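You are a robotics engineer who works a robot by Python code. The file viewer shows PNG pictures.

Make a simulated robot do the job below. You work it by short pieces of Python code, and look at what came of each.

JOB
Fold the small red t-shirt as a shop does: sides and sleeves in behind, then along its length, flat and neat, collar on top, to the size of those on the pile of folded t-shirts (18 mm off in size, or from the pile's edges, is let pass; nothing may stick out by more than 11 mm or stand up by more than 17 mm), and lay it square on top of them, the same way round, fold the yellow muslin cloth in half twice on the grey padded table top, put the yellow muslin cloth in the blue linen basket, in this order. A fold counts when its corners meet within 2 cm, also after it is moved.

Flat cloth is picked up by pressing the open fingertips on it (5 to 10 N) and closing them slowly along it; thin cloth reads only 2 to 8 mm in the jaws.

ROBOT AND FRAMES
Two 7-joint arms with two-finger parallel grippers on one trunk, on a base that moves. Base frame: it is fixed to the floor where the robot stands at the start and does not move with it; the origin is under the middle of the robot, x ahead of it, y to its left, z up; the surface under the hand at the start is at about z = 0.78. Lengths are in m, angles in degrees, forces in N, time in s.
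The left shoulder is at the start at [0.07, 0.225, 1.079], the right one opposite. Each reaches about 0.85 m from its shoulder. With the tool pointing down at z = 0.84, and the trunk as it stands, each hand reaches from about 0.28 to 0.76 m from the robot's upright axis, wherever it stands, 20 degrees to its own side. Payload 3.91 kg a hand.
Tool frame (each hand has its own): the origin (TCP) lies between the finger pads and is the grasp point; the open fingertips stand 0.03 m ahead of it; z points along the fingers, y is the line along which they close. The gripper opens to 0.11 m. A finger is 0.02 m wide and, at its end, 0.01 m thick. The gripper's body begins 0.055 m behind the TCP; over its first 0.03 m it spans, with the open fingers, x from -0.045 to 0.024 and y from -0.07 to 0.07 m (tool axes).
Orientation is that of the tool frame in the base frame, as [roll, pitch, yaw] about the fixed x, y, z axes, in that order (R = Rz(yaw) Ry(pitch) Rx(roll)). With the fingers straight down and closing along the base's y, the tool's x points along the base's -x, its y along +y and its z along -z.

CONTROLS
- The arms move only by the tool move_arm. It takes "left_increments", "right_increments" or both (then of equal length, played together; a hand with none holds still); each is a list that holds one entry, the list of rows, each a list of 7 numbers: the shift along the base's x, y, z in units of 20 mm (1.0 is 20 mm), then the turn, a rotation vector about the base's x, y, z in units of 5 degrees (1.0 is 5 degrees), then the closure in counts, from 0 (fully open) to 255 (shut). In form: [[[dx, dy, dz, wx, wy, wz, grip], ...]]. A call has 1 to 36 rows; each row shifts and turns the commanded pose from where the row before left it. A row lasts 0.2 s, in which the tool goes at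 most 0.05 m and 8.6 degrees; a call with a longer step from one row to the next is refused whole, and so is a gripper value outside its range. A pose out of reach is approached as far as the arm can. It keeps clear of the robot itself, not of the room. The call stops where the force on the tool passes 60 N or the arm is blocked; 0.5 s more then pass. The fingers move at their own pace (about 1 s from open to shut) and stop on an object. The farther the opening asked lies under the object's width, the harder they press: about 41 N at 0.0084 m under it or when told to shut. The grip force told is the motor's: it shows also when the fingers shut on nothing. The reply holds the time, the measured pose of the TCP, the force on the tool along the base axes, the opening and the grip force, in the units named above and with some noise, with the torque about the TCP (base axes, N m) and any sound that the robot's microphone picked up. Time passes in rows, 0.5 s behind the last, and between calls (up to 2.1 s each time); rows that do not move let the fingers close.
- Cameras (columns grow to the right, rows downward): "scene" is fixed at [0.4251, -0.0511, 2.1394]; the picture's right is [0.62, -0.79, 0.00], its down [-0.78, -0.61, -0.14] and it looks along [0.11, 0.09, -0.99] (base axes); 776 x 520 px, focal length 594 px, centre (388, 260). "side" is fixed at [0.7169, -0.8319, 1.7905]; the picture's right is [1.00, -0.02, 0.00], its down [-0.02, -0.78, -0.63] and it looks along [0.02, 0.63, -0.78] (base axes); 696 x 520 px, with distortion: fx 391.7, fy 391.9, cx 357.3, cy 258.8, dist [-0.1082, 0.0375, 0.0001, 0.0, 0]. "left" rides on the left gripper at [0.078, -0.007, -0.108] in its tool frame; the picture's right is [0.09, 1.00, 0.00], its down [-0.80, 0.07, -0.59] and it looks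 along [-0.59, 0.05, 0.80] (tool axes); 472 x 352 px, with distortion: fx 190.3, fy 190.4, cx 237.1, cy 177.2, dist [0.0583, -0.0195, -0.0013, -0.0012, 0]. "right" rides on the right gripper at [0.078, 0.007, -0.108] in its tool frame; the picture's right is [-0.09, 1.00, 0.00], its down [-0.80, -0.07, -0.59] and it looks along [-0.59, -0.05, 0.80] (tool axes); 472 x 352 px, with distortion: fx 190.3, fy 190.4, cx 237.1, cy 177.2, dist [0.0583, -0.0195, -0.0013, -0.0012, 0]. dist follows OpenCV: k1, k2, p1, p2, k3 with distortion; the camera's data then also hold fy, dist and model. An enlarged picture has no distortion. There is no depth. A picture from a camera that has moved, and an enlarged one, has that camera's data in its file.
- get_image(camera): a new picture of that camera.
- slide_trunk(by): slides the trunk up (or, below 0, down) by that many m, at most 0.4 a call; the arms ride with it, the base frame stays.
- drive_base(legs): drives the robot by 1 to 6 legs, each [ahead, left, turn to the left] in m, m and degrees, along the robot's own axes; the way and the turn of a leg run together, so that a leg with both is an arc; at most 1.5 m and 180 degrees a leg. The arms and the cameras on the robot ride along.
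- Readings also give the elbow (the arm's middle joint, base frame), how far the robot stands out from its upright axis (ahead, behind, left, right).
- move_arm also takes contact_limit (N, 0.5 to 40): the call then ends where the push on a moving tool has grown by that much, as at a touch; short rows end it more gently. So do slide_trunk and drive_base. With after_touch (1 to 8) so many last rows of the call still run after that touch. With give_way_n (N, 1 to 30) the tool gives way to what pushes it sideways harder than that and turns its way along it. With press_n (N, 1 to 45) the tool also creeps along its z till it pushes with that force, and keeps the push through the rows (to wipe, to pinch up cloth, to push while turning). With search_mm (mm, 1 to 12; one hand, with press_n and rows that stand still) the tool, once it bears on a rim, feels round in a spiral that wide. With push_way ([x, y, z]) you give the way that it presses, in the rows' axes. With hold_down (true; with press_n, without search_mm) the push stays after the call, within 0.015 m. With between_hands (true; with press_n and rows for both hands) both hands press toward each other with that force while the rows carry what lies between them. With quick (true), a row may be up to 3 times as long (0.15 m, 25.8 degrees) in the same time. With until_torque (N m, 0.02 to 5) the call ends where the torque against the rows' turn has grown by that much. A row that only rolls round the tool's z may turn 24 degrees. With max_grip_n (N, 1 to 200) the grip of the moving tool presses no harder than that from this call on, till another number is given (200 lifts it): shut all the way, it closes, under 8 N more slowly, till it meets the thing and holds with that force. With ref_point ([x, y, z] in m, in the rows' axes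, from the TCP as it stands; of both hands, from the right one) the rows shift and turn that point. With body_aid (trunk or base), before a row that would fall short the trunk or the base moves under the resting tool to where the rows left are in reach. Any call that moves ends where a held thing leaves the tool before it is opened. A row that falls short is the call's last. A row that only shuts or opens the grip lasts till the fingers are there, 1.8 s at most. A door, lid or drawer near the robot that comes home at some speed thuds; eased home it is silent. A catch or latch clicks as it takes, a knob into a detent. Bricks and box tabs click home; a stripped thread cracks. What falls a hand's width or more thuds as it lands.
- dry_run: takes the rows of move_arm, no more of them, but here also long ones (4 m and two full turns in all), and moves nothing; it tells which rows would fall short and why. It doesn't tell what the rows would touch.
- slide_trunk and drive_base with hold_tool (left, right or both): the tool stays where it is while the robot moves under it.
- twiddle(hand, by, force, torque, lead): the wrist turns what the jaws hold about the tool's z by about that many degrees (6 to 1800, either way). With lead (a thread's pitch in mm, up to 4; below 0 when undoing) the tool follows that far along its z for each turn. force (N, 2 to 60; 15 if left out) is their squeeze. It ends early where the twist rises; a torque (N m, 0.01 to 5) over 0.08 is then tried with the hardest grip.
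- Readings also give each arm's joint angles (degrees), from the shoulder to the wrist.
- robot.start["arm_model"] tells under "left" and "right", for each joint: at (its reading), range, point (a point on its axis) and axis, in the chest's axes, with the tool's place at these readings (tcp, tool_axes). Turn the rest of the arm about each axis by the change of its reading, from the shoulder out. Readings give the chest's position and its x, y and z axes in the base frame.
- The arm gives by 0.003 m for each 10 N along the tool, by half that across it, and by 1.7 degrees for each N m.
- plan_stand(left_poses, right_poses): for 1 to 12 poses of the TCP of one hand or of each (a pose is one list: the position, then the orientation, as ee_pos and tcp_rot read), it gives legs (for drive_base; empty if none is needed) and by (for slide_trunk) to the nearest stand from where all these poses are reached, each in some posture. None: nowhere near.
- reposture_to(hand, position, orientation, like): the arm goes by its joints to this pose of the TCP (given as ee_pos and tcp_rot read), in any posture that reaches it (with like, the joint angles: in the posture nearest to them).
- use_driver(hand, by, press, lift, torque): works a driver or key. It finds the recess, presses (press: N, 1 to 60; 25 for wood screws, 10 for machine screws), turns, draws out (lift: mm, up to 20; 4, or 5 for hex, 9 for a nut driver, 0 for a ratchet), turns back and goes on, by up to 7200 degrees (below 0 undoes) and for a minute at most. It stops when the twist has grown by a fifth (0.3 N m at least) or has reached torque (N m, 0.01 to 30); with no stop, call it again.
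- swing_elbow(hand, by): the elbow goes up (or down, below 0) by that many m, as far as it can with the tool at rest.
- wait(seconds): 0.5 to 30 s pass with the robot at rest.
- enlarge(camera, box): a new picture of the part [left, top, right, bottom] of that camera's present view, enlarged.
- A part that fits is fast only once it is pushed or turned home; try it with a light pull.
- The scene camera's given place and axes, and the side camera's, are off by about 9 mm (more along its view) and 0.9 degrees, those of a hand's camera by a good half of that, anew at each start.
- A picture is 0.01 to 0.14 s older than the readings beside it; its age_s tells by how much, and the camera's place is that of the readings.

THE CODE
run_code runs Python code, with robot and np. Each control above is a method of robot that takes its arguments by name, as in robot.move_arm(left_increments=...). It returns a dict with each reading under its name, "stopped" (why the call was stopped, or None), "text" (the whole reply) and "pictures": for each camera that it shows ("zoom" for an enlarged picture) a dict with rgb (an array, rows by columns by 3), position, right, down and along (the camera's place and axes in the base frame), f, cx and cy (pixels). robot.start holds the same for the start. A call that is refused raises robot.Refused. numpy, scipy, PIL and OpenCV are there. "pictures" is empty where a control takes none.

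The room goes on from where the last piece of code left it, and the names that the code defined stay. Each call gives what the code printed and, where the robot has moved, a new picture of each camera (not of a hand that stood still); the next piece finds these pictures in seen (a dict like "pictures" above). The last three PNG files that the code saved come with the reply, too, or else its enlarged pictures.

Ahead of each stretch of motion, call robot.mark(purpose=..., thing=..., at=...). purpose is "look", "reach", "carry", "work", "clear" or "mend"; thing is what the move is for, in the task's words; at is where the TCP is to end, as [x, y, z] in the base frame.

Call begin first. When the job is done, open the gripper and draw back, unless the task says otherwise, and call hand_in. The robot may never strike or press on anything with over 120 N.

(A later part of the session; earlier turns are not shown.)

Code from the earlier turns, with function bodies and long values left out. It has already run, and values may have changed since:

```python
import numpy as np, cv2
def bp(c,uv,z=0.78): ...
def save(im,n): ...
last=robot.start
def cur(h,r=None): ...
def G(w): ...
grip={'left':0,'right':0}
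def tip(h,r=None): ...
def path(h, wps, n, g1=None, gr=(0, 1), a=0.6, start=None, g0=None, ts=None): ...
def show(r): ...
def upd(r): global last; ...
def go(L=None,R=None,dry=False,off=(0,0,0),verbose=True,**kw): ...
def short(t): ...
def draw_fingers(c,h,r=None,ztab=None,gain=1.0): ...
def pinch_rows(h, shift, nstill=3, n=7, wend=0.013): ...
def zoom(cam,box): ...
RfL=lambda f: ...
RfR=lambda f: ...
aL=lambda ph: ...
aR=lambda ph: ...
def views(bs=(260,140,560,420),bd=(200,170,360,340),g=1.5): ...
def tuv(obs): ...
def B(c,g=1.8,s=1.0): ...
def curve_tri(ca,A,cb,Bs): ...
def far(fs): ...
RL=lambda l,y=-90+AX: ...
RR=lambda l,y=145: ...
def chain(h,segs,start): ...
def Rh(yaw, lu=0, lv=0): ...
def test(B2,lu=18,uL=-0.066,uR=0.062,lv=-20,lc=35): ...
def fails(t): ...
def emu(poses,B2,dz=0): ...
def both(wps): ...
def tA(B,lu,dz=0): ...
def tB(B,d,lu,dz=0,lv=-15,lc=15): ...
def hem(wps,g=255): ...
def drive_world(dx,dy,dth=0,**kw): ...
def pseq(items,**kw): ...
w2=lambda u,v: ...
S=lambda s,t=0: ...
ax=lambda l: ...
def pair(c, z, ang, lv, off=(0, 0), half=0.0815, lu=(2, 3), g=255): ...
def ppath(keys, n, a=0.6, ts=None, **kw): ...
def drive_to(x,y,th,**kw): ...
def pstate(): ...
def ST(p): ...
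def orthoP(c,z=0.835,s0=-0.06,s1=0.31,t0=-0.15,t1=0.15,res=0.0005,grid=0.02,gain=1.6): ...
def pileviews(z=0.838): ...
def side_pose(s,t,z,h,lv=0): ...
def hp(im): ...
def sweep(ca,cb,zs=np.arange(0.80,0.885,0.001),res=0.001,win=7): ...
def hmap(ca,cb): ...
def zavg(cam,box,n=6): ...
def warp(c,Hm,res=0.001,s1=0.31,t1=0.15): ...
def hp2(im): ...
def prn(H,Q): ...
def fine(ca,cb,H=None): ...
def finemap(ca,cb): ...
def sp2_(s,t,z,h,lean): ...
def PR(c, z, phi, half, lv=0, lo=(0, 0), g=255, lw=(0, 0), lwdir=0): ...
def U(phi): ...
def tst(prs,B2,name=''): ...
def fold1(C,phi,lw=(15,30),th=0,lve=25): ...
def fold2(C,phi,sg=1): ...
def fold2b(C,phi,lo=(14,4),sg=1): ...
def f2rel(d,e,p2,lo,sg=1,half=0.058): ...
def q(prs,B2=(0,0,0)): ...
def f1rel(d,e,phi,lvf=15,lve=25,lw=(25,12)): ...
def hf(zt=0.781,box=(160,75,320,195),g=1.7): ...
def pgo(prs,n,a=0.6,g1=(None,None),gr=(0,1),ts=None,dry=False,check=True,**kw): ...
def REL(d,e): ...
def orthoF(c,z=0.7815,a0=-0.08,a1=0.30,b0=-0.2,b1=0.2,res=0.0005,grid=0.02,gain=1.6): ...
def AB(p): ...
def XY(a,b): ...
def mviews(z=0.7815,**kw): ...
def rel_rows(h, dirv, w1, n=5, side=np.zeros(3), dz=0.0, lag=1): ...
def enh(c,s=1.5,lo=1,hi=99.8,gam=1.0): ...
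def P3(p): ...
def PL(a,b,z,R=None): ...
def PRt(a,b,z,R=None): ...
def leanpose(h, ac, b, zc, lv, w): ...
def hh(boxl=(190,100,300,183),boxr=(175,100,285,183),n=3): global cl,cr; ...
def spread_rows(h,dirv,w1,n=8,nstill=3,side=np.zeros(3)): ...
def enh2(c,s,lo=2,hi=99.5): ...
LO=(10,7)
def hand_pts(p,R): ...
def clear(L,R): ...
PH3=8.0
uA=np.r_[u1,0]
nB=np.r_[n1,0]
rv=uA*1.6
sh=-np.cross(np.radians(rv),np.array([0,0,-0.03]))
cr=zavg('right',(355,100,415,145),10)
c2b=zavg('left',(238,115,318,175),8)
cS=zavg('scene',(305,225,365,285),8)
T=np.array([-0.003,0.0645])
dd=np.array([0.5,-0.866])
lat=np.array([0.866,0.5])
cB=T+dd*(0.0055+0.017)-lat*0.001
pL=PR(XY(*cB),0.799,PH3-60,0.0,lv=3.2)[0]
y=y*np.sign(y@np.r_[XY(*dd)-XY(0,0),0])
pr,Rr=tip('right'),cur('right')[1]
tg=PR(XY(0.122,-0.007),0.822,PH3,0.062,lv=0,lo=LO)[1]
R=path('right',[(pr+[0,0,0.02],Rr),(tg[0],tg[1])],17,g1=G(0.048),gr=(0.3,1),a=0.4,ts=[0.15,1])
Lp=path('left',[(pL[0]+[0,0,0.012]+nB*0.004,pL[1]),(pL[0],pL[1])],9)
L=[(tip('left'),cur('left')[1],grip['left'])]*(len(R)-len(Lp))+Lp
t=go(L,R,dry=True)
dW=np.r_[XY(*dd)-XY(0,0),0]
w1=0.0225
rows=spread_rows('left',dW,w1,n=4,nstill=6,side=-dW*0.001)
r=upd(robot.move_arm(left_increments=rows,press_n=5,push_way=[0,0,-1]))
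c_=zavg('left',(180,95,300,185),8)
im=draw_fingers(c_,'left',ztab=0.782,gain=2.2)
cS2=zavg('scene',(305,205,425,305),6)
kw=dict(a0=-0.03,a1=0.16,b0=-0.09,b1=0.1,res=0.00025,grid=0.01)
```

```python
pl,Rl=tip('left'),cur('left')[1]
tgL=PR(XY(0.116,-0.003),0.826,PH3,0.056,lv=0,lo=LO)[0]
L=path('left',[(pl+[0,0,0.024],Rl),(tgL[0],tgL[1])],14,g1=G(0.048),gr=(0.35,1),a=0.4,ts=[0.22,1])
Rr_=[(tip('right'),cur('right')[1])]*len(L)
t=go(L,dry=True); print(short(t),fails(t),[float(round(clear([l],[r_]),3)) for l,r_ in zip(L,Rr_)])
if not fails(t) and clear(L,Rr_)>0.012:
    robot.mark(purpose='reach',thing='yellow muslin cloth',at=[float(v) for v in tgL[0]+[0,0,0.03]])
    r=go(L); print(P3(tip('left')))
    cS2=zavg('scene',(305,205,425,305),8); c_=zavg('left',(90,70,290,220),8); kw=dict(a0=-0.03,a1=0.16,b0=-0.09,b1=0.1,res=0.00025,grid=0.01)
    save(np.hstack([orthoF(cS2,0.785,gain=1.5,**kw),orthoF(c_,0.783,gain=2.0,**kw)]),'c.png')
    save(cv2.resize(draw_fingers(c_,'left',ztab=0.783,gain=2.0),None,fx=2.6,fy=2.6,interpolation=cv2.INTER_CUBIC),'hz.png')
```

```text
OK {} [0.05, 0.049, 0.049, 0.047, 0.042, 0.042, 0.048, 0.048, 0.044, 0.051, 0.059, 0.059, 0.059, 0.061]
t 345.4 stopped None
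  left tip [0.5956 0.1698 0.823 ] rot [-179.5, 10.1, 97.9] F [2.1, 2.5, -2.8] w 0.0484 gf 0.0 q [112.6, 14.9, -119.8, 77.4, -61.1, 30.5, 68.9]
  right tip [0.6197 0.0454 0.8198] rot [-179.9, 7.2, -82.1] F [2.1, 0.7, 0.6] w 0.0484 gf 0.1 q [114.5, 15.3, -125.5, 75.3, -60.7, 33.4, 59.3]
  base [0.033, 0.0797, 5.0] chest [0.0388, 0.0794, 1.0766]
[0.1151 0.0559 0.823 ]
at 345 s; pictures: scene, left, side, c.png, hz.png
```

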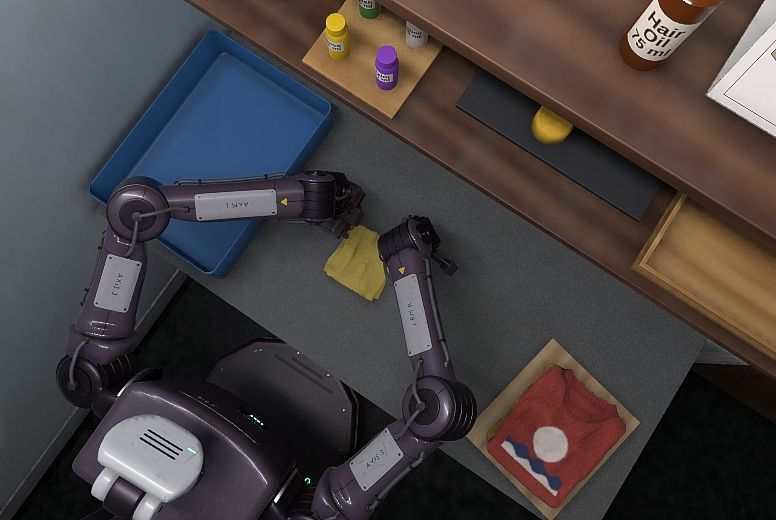

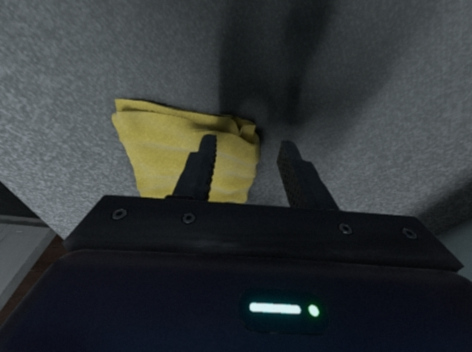

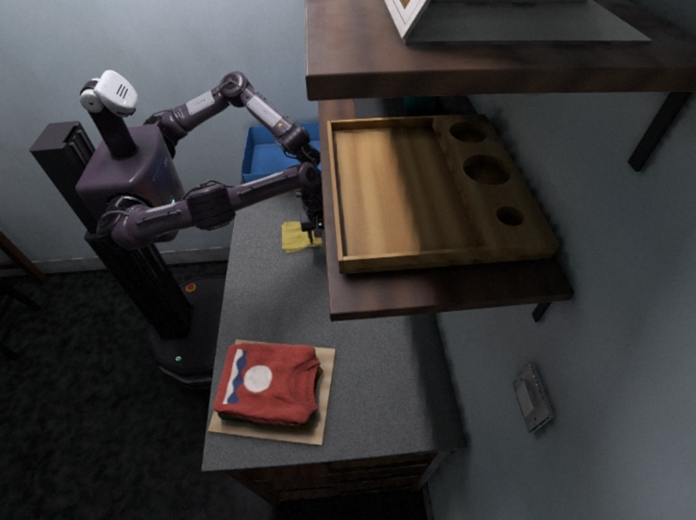

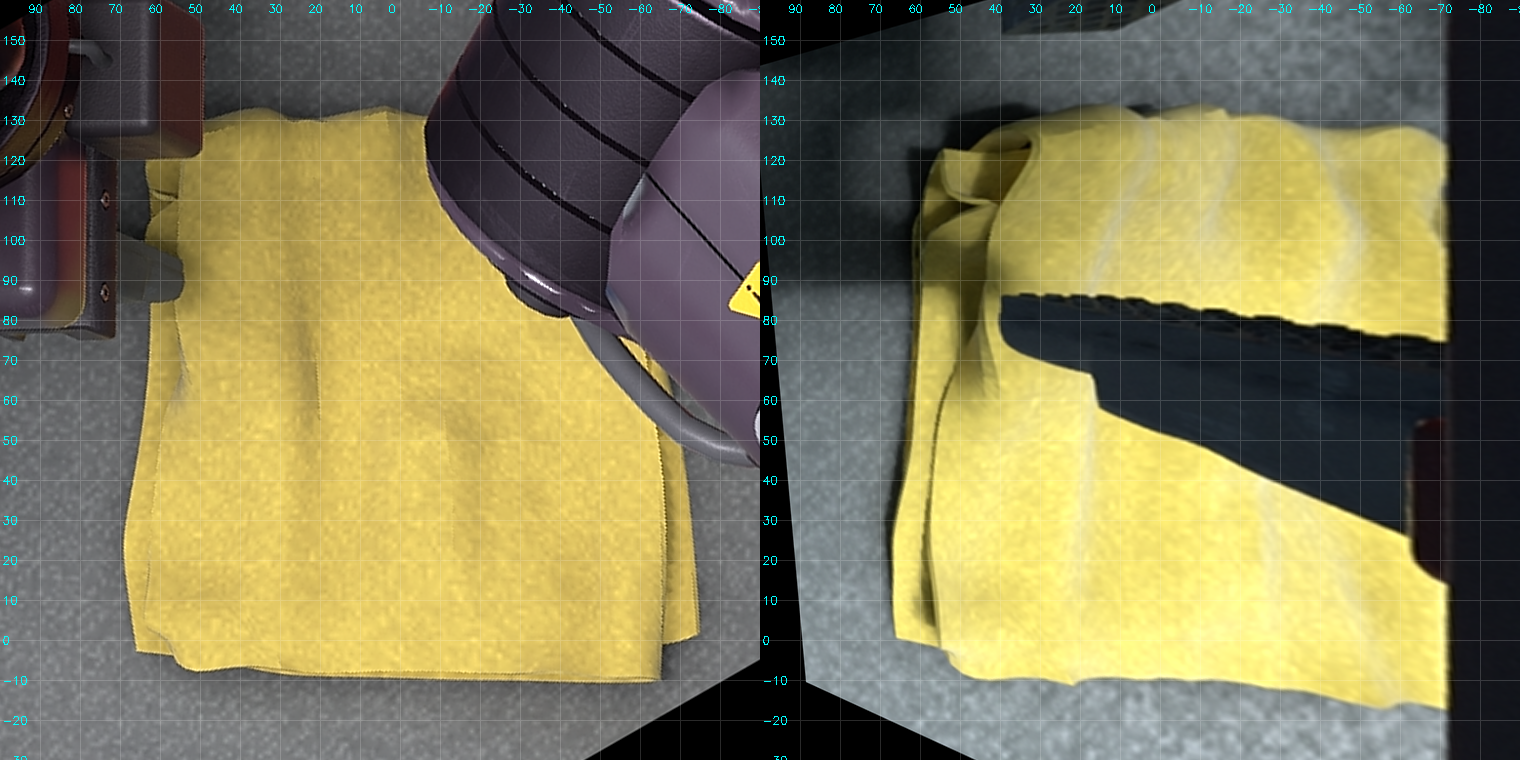

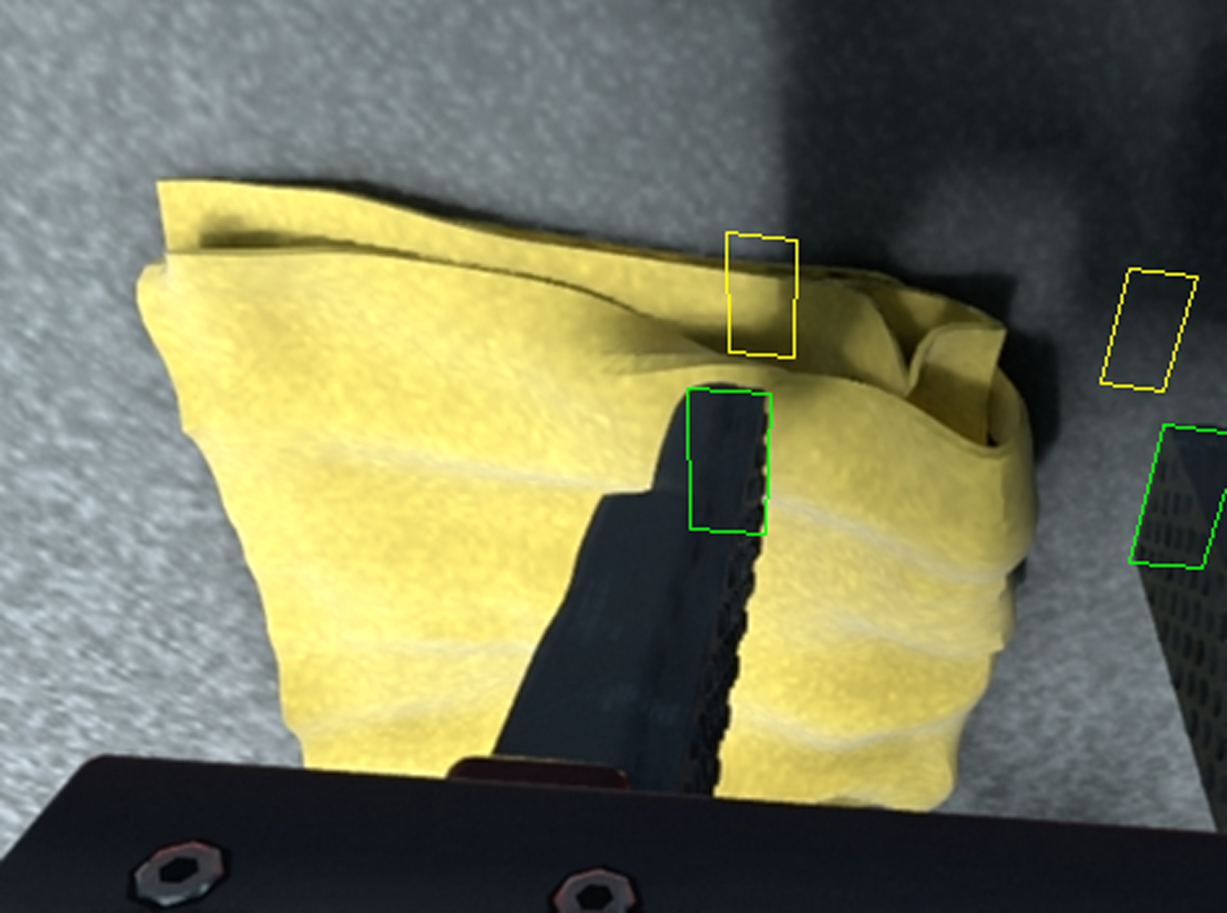

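```python
cb=zoom('scene',(70,15,360,290)); print(cb['rgb'].shape)
save(cv2.resize(np.clip(cb['rgb']*1.5,0,255).astype(np.uint8),None,fx=1.8,fy=1.8,interpolation=cv2.INTER_CUBIC),'a.png')
print(last['stands out'],last['left_elbow'],last['right_elbow'],last['trunk travel left (down, up)'])
```

```text
(520, 776, 3)
[0.64, 0.26, 0.36, 0.37] [0.353, 0.393, 1.181] [0.399, -0.179, 1.188] [-0.573, 0.367]
at 345 s; pictures: a.png
```

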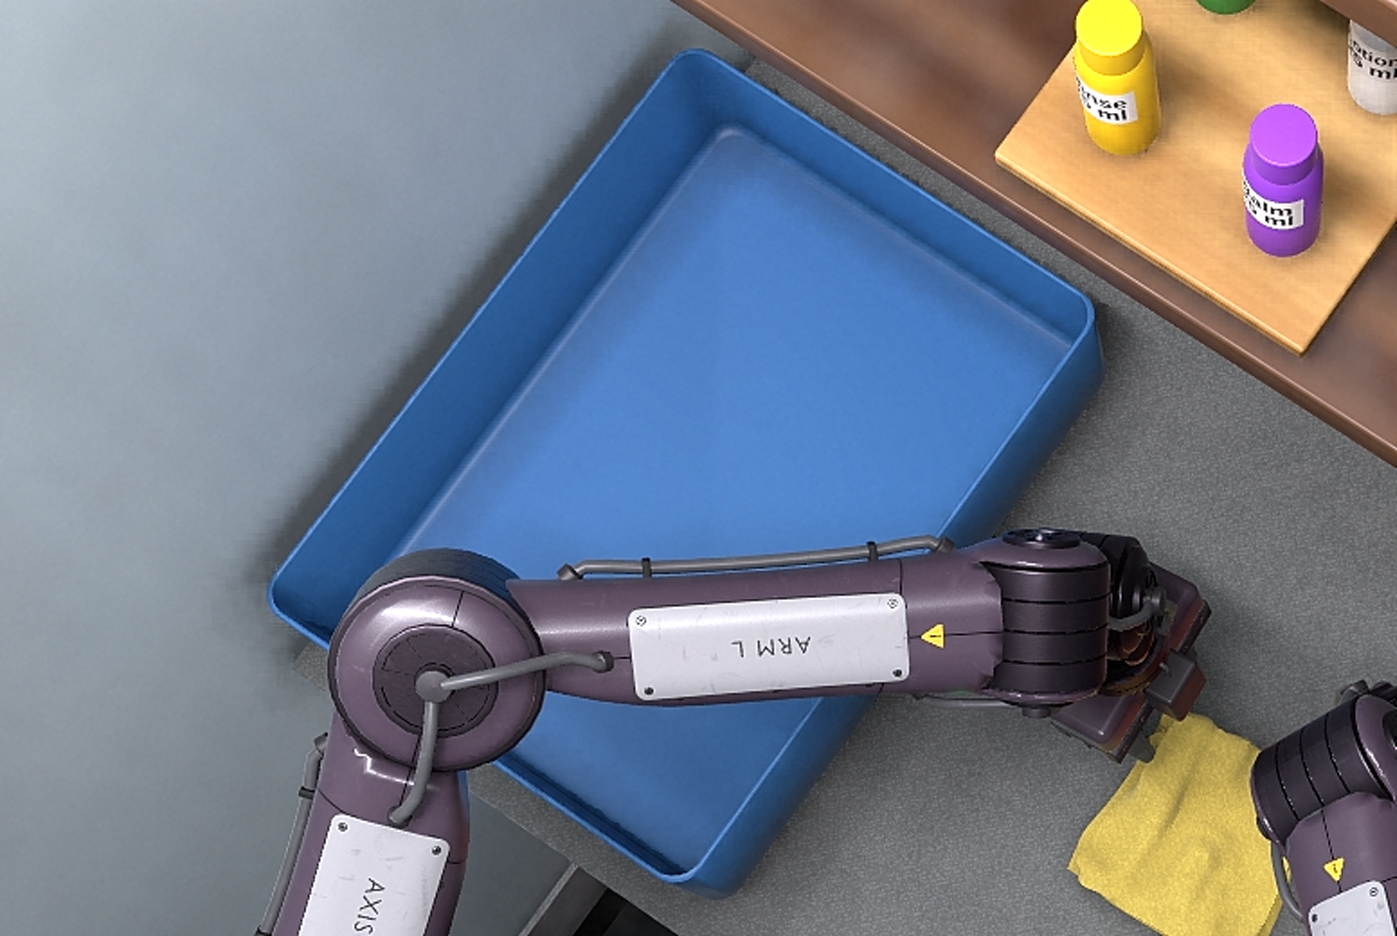

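```python
s=1.8
rim=np.array([[690,45],[1098,298],[692,888],[265,600]])/s
print('rim',bp(cb,rim,0.867).round(3)); print('floor',bp(cb,np.array([[725,128],[1068,345],[690,872]])/s,0.785).round(3))
for lo in ((10,7),(7,6),(5,5)):
    pg=PR(XY(0.118,-0.007),0.80,PH3,0.051,lv=-3,lo=lo)
    L=[(pg[0][0],pg[0][1],G(0.046))]; R=[(pg[1][0],pg[1][1],G(0.046))]
    print(lo,short(go(L,R,dry=True)),clear(L,R))
LG=(7,6); HG=0.051
def laypath(E,ph,pts,lo=LG,half=HG):
    u=np.array([np.cos(np.radians(ph)),np.sin(np.radians(ph))])
    return [PR(np.array(E)+u*s_,z,ph,half,lv=lv,lo=lo) for s_,z,lv in pts]
pts=[(-0.165,0.995,0),(-0.155,0.935,0),(-0.135,0.895,-2),(-0.095,0.86,-5),(-0.05,0.82,-6),(-0.015,0.797,-5),(0,0.789,-3)]
for B2,E,ph in (((0.0,0.27,18),(0.56,0.52),10),((0.0,0.29,15),(0.56,0.52),8),((0.01,0.31,12),(0.56,0.52),4),((0.0,0.25,20),(0.55,0.51),15)):
    t=tst(laypath(E,ph,pts),B2,str((E,ph)))
print(t)
```

```text
rim [[0.752 0.694 0.867]
 [0.78  0.369 0.867]
 [0.321 0.328 0.867]
 [0.295 0.662 0.867]]
floor [[0.741 0.683 0.785]
 [0.764 0.392 0.785]
 [0.321 0.361 0.785]]
(10, 7) OK 0.03817470925098163
(7, 6) OK 0.028941931248538787
(5, 5) OK 0.020308420889158595
((0.56, 0.52), 10) (0.0, 0.27, 18) -> OK
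((0.56, 0.52), 8) (0.0, 0.29, 15) -> OK
((0.56, 0.52), 4) (0.01, 0.31, 12) -> OK
((0.55, 0.51), 15) (0.0, 0.25, 20) -> OK
every row is in reach
at 345 s; pictures: scene, side
```

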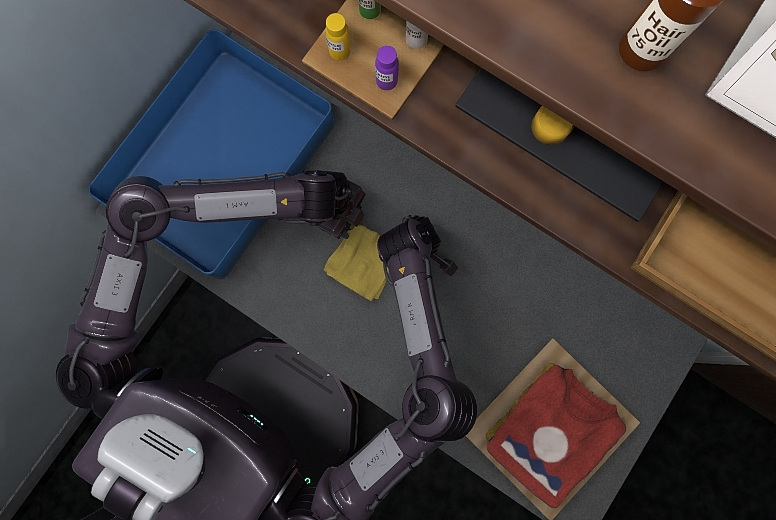

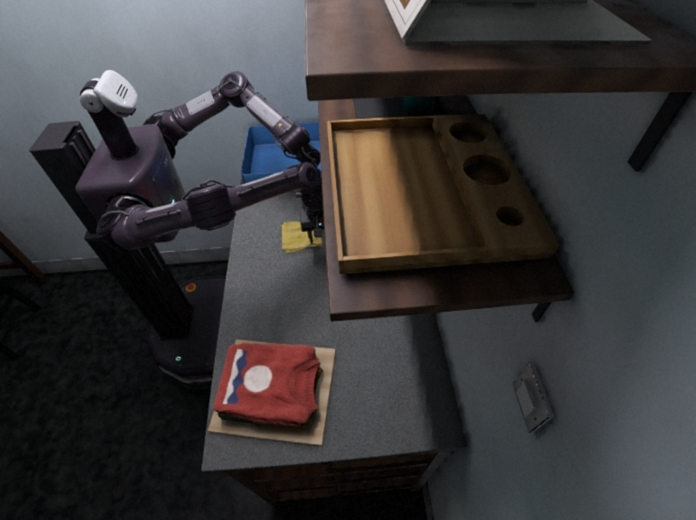

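```python
pg=PR(XY(0.1185,-0.007),0.803,PH3,HG,lv=-3,lo=LG)
robot.mark(purpose='reach',thing='yellow muslin cloth',at=[float(v) for v in (pg[0][0]+pg[1][0])/2+[0,0,0.03]])
r=pgo([pg],5,g1=(G(0.047),G(0.047)))
print(P3(tip('left')),P3(tip('right')))
hf(zt=0.782,box=(150,80,330,215),g=1.8)
```

```text
sep 0.1020..0.1232
t 346.9 stopped None
  left tip [0.601  0.158  0.8035] rot [-177.0, 7.1, 98.5] F [1.9, -0.4, -2.6] w 0.0484 gf 0.1 q [109.9, 8.0, -122.0, 69.4, -63.0, 33.8, 67.7]
  right tip [0.6151 0.058  0.8027] rot [177.3, 5.7, -82.4] F [1.0, 0.1, -0.6] w 0.0484 gf 0.1 q [111.9, 10.6, -126.4, 70.6, -62.1, 35.8, 59.0]
  base [0.033, 0.0796, 5.0] chest [0.0389, 0.0795, 1.0766]
[0.1188 0.0435 0.8035] [ 0.1188 -0.0575  0.8027]
at 347 s; pictures: scene, right, left, side, hz.png
```

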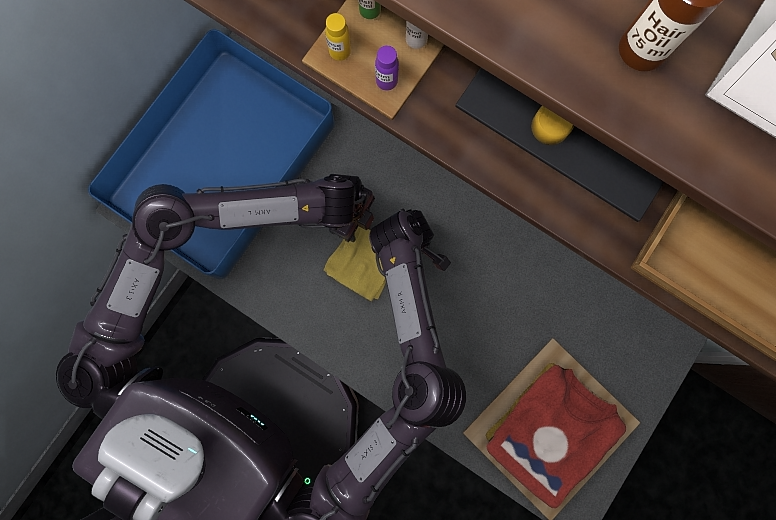

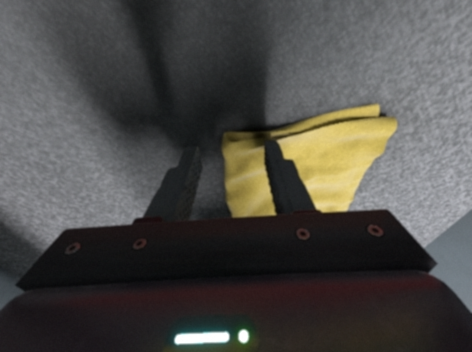

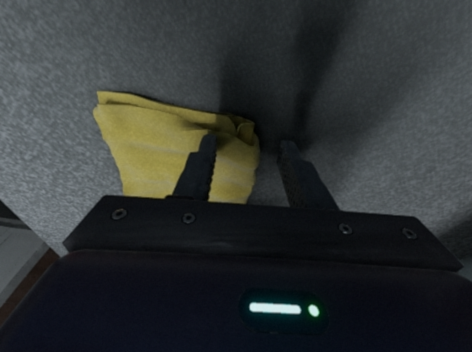

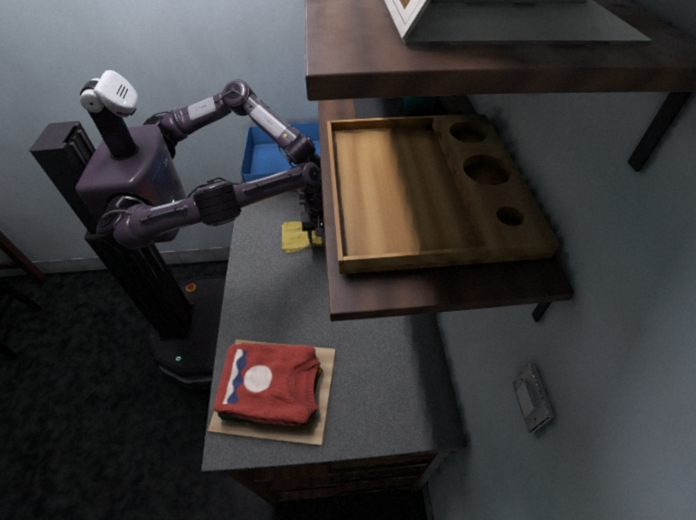

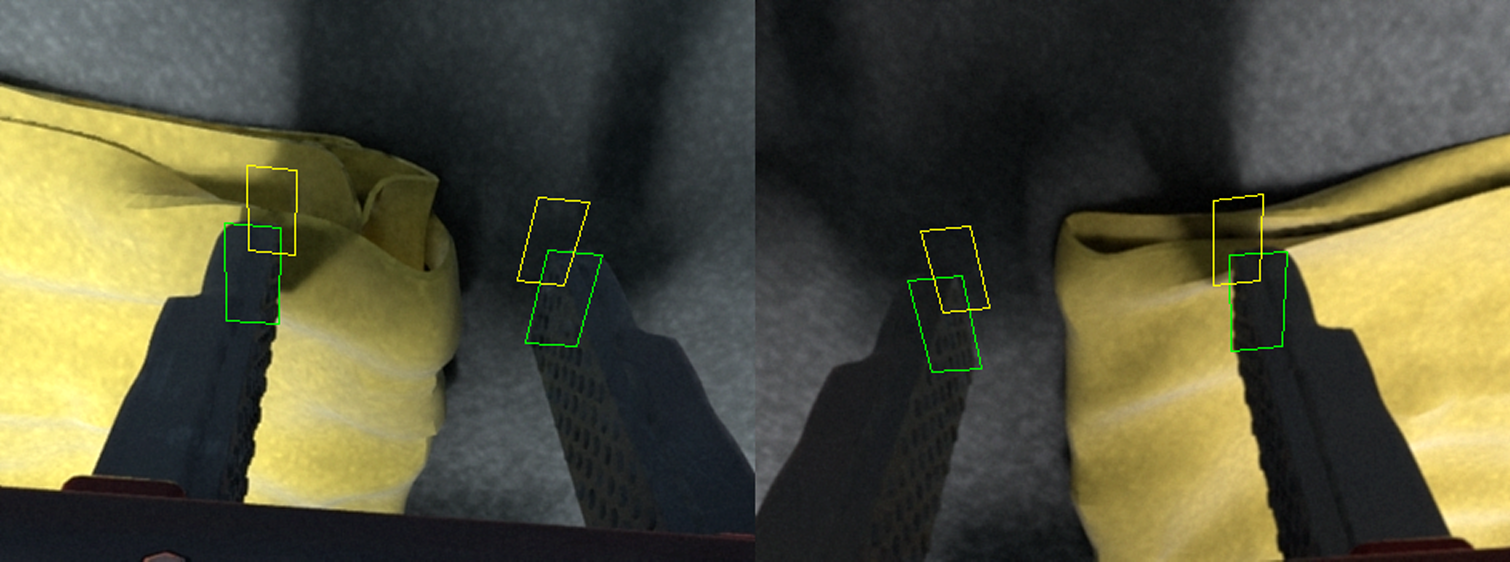

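```python
Lr=pinch_rows('left',-uA,nstill=6,n=8); Rr=pinch_rows('right',-uA,nstill=6,n=8)
for rows,sh in ((Lr,nB*0.001),(Rr,nB*0.004)):
    rows[0][0][:3]=[float(v) for v in (sh*0.7+[0,0,-0.005])/0.02]; rows[0][1][:3]=[float(v) for v in (sh*0.3+[0,0,-0.004])/0.02]
    for q in rows[0]: q[:3]=[float(v) for v in q[:3]]
robot.mark(purpose='reach',thing='yellow muslin cloth',at=[float(v) for v in (tip('left')+tip('right'))/2-uA*0.021+[0,0,0.011]])
r=upd(robot.move_arm(left_increments=Lr,right_increments=Rr,press_n=6.5,push_way=[0,0,-1],max_grip_n=9)); grip['left']=grip['right']=255; show(r)
print(P3(tip('left')),P3(tip('right')))
hf(zt=0.782,box=(130,70,350,235),g=1.8)
s_,d_=mviews(z=0.784,a0=-0.05,a1=0.17,b0=-0.12,b1=0.12,res=0.0003,grid=0.01)
```

```text
t 351.3 stopped None
  left tip [0.5822 0.1554 0.7852] rot [-177.4, 7.4, 98.6] F [5.1, 0.3, 8.3] w 0.0137 gf 5.7 q [108.2, 10.9, -120.0, 75.2, -62.0, 28.7, 70.5]
  right tip [0.5946 0.0595 0.783 ] rot [177.5, 6.3, -82.3] F [3.8, 1.6, 6.2] w 0.0097 gf 9.9 q [110.2, 13.8, -124.3, 76.6, -60.8, 30.7, 61.7]
  base [0.033, 0.0796, 5.0] chest [0.0377, 0.0795, 1.0766]
[0.0998 0.0436 0.7852] [ 0.0987 -0.0531  0.783 ]
at 351 s; pictures: scene, right, left, side, hz.png, m.png
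```

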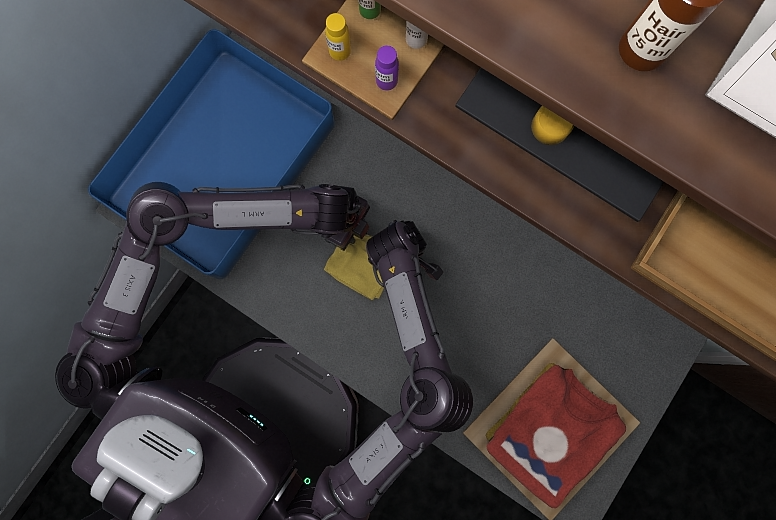

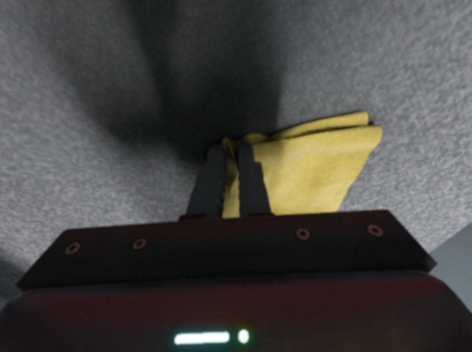

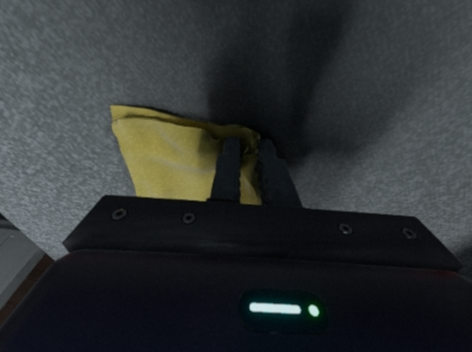

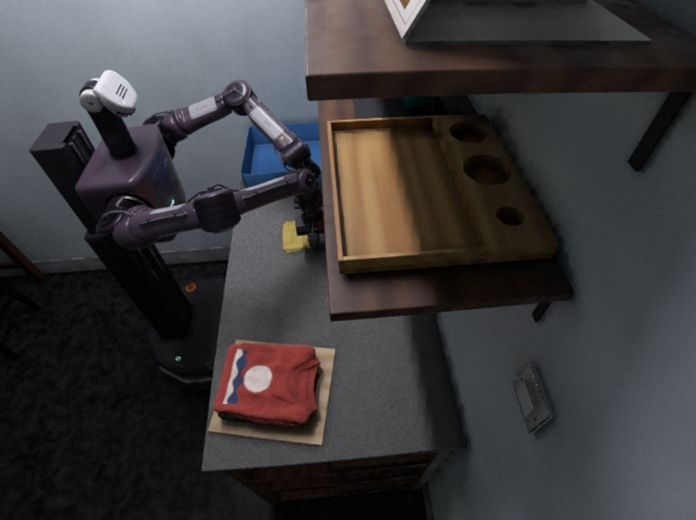

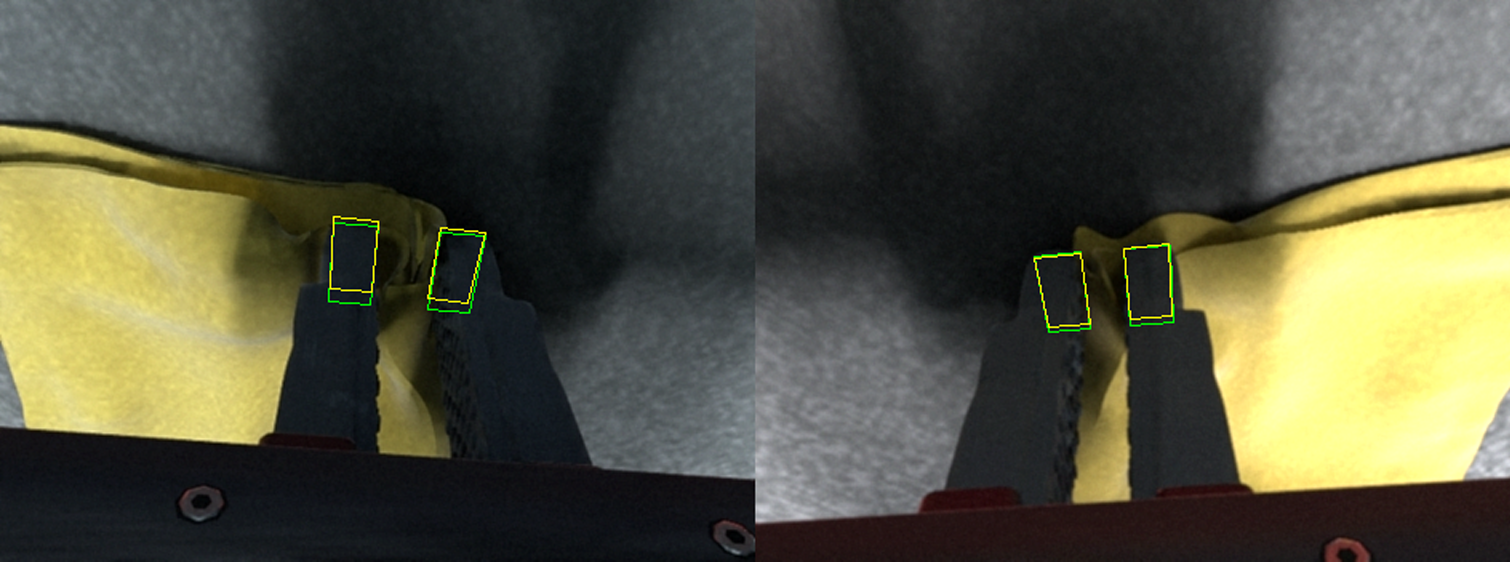

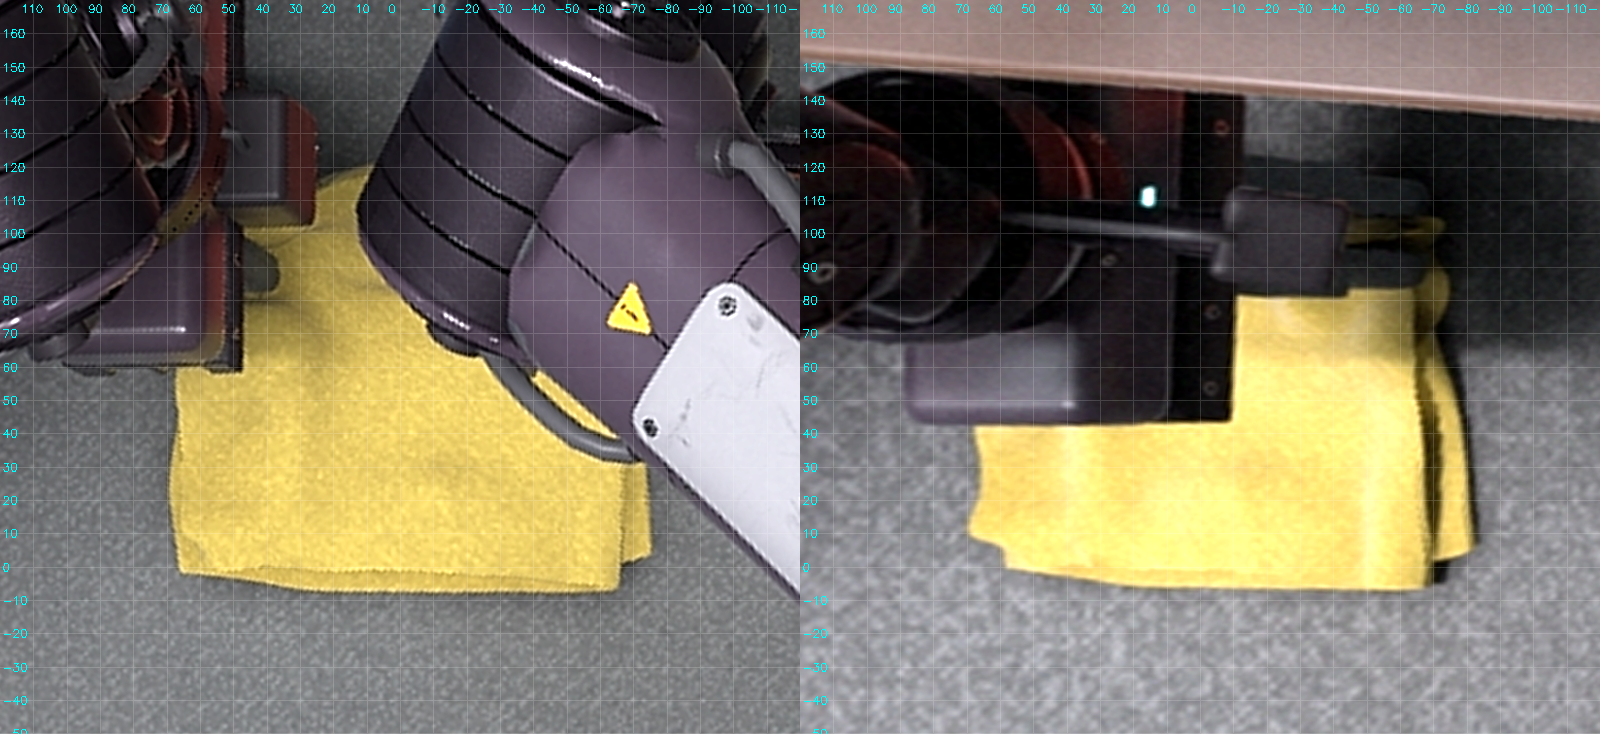

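```python
HG=0.0485
B2=(0.0,0.29,15.0); E=(0.56,0.52); PHB=8
st=laypath(E,PHB,[(-0.16,1.005,0)],half=HG)[0]
endp=(emu([st[0]],B2)[0],emu([st[1]],B2)[0]); print(endp[0][0],endp[1][0])
prs=[PR(XY(0.096,-0.005),0.815,PH3,HG,lv=-3,lo=LG),PR(XY(0.078,-0.005),0.868,PH3,HG,lv=-2,lo=LG),PR(XY(0.04,0.008),0.93,PH3-1,HG,lv=-1,lo=LG),endp]
robot.mark(purpose='carry',thing='yellow muslin cloth',at=[float(v) for v in (endp[0][0]+endp[1][0])/2+[0,0,0.03]])
r=pgo(prs,20,a=0.5,max_grip_n=12)
sd=zoom('side',(215,135,345,295))
hf(zt=None,box=(130,50,350,215),g=1.8)
save(np.clip(sd['rgb']*1.8,0,255).astype(np.uint8),'a.png')
print(last['left_elbow'],last['right_elbow'],last['stands out'])
```

```text
[0.4662 0.2629 1.005 ] [0.4628 0.166  1.005 ]
sep 0.0967..0.0971
t 356.5 stopped None
  left tip [0.4641 0.2635 1.0009] rot [-179.6, 6.7, 88.1] F [3.2, 0.8, -3.6] w 0.0059 gf 12.7 q [148.2, 33.6, -125.1, 105.7, -73.0, 48.5, 59.6]
  right tip [0.4621 0.1661 1.0009] rot [179.6, 5.5, -91.9] F [2.0, 1.5, -1.7] w 0.0035 gf 14.0 q [138.2, 6.8, -108.5, 91.1, -69.5, 47.6, 94.3]
  base [0.033, 0.0796, 5.0] chest [0.0373, 0.0803, 1.0777]
[0.216, 0.474, 1.292] [0.327, -0.138, 1.298] [0.51, 0.26, 0.46, 0.3]
at 357 s; pictures: scene, right, left, side, hz.png, a.png
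```

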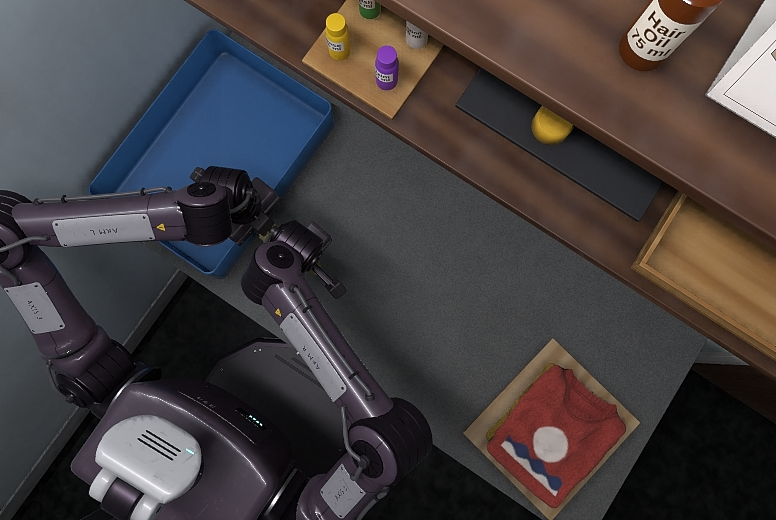

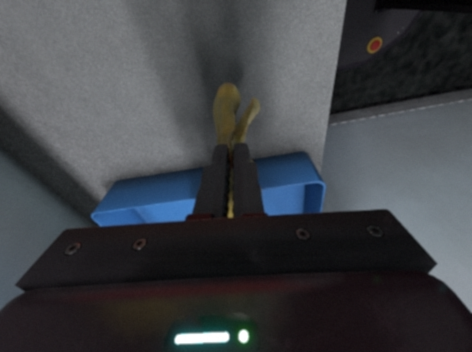

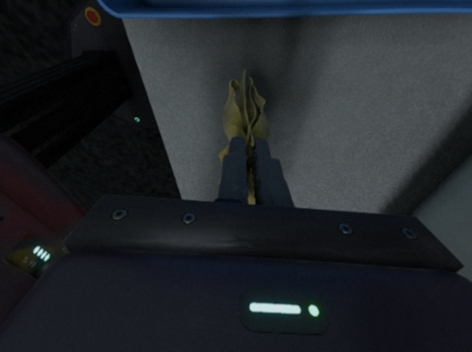

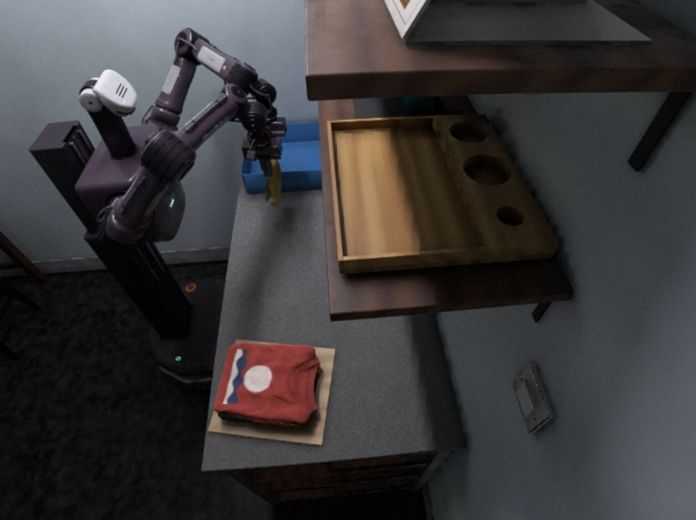

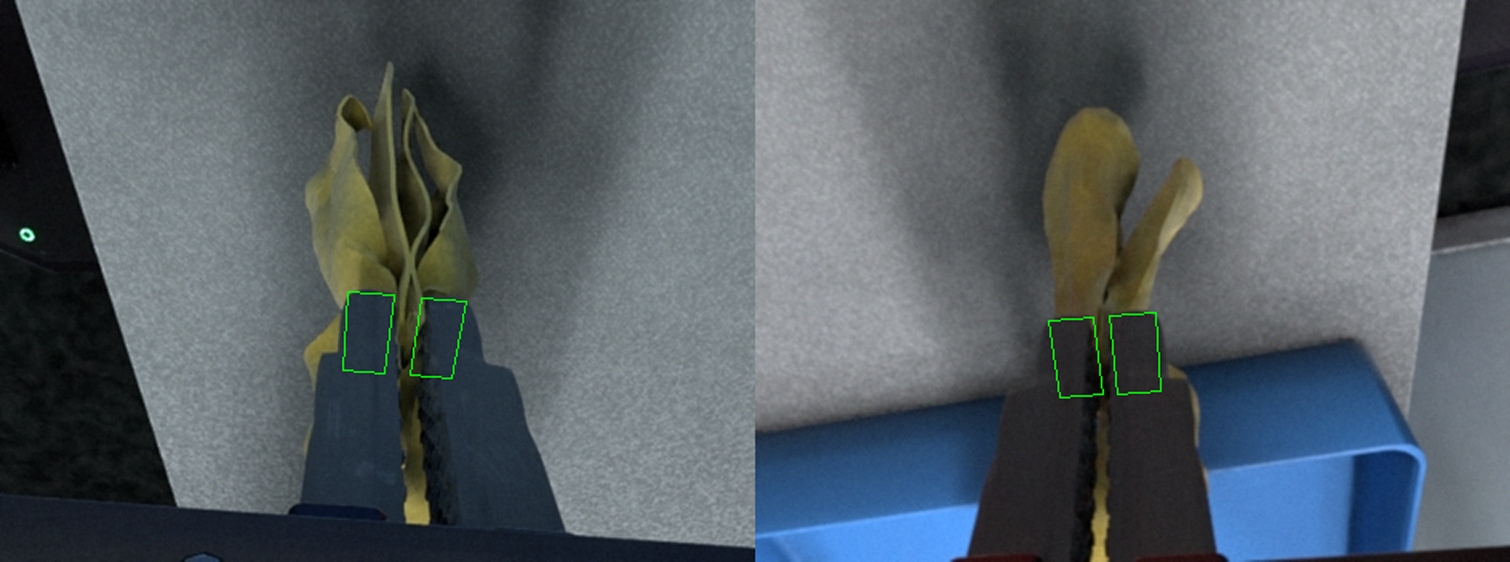

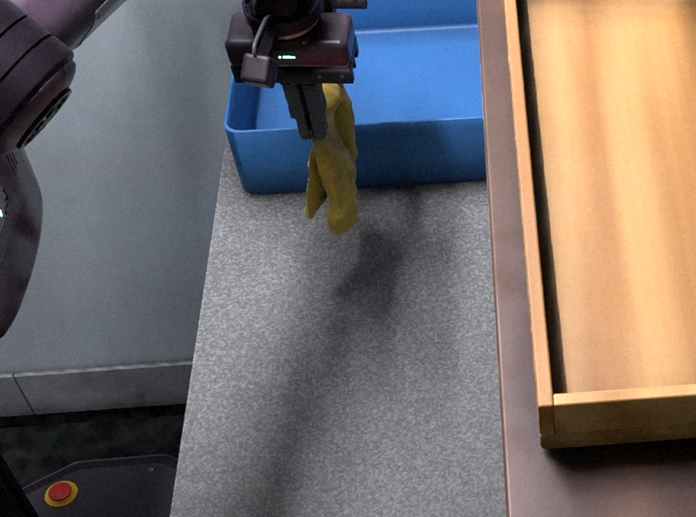

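```python
cw=zoom('scene',(20,240,260,400)); print(cw['rgb'].shape)
save(cv2.resize(np.clip(cw['rgb']*3.0,0,255).astype(np.uint8),None,fx=1.5,fy=1.5),'a.png')
cs=zoom('side',(0,200,260,330)); save(cv2.resize(np.clip(cs['rgb']*2.6,0,255).astype(np.uint8),None,fx=1.5,fy=1.5),'b.png'); print(cs['rgb'].shape)
cr_=zoom('right',(280,60,472,204)); save(cv2.resize(np.clip(cr_['rgb']*1.6,0,255).astype(np.uint8),None,fx=2,fy=2),'c.png')
```

```text
(520, 776, 3)
(517, 696, 3)
at 357 s; pictures: a.png, b.png, c.png
```

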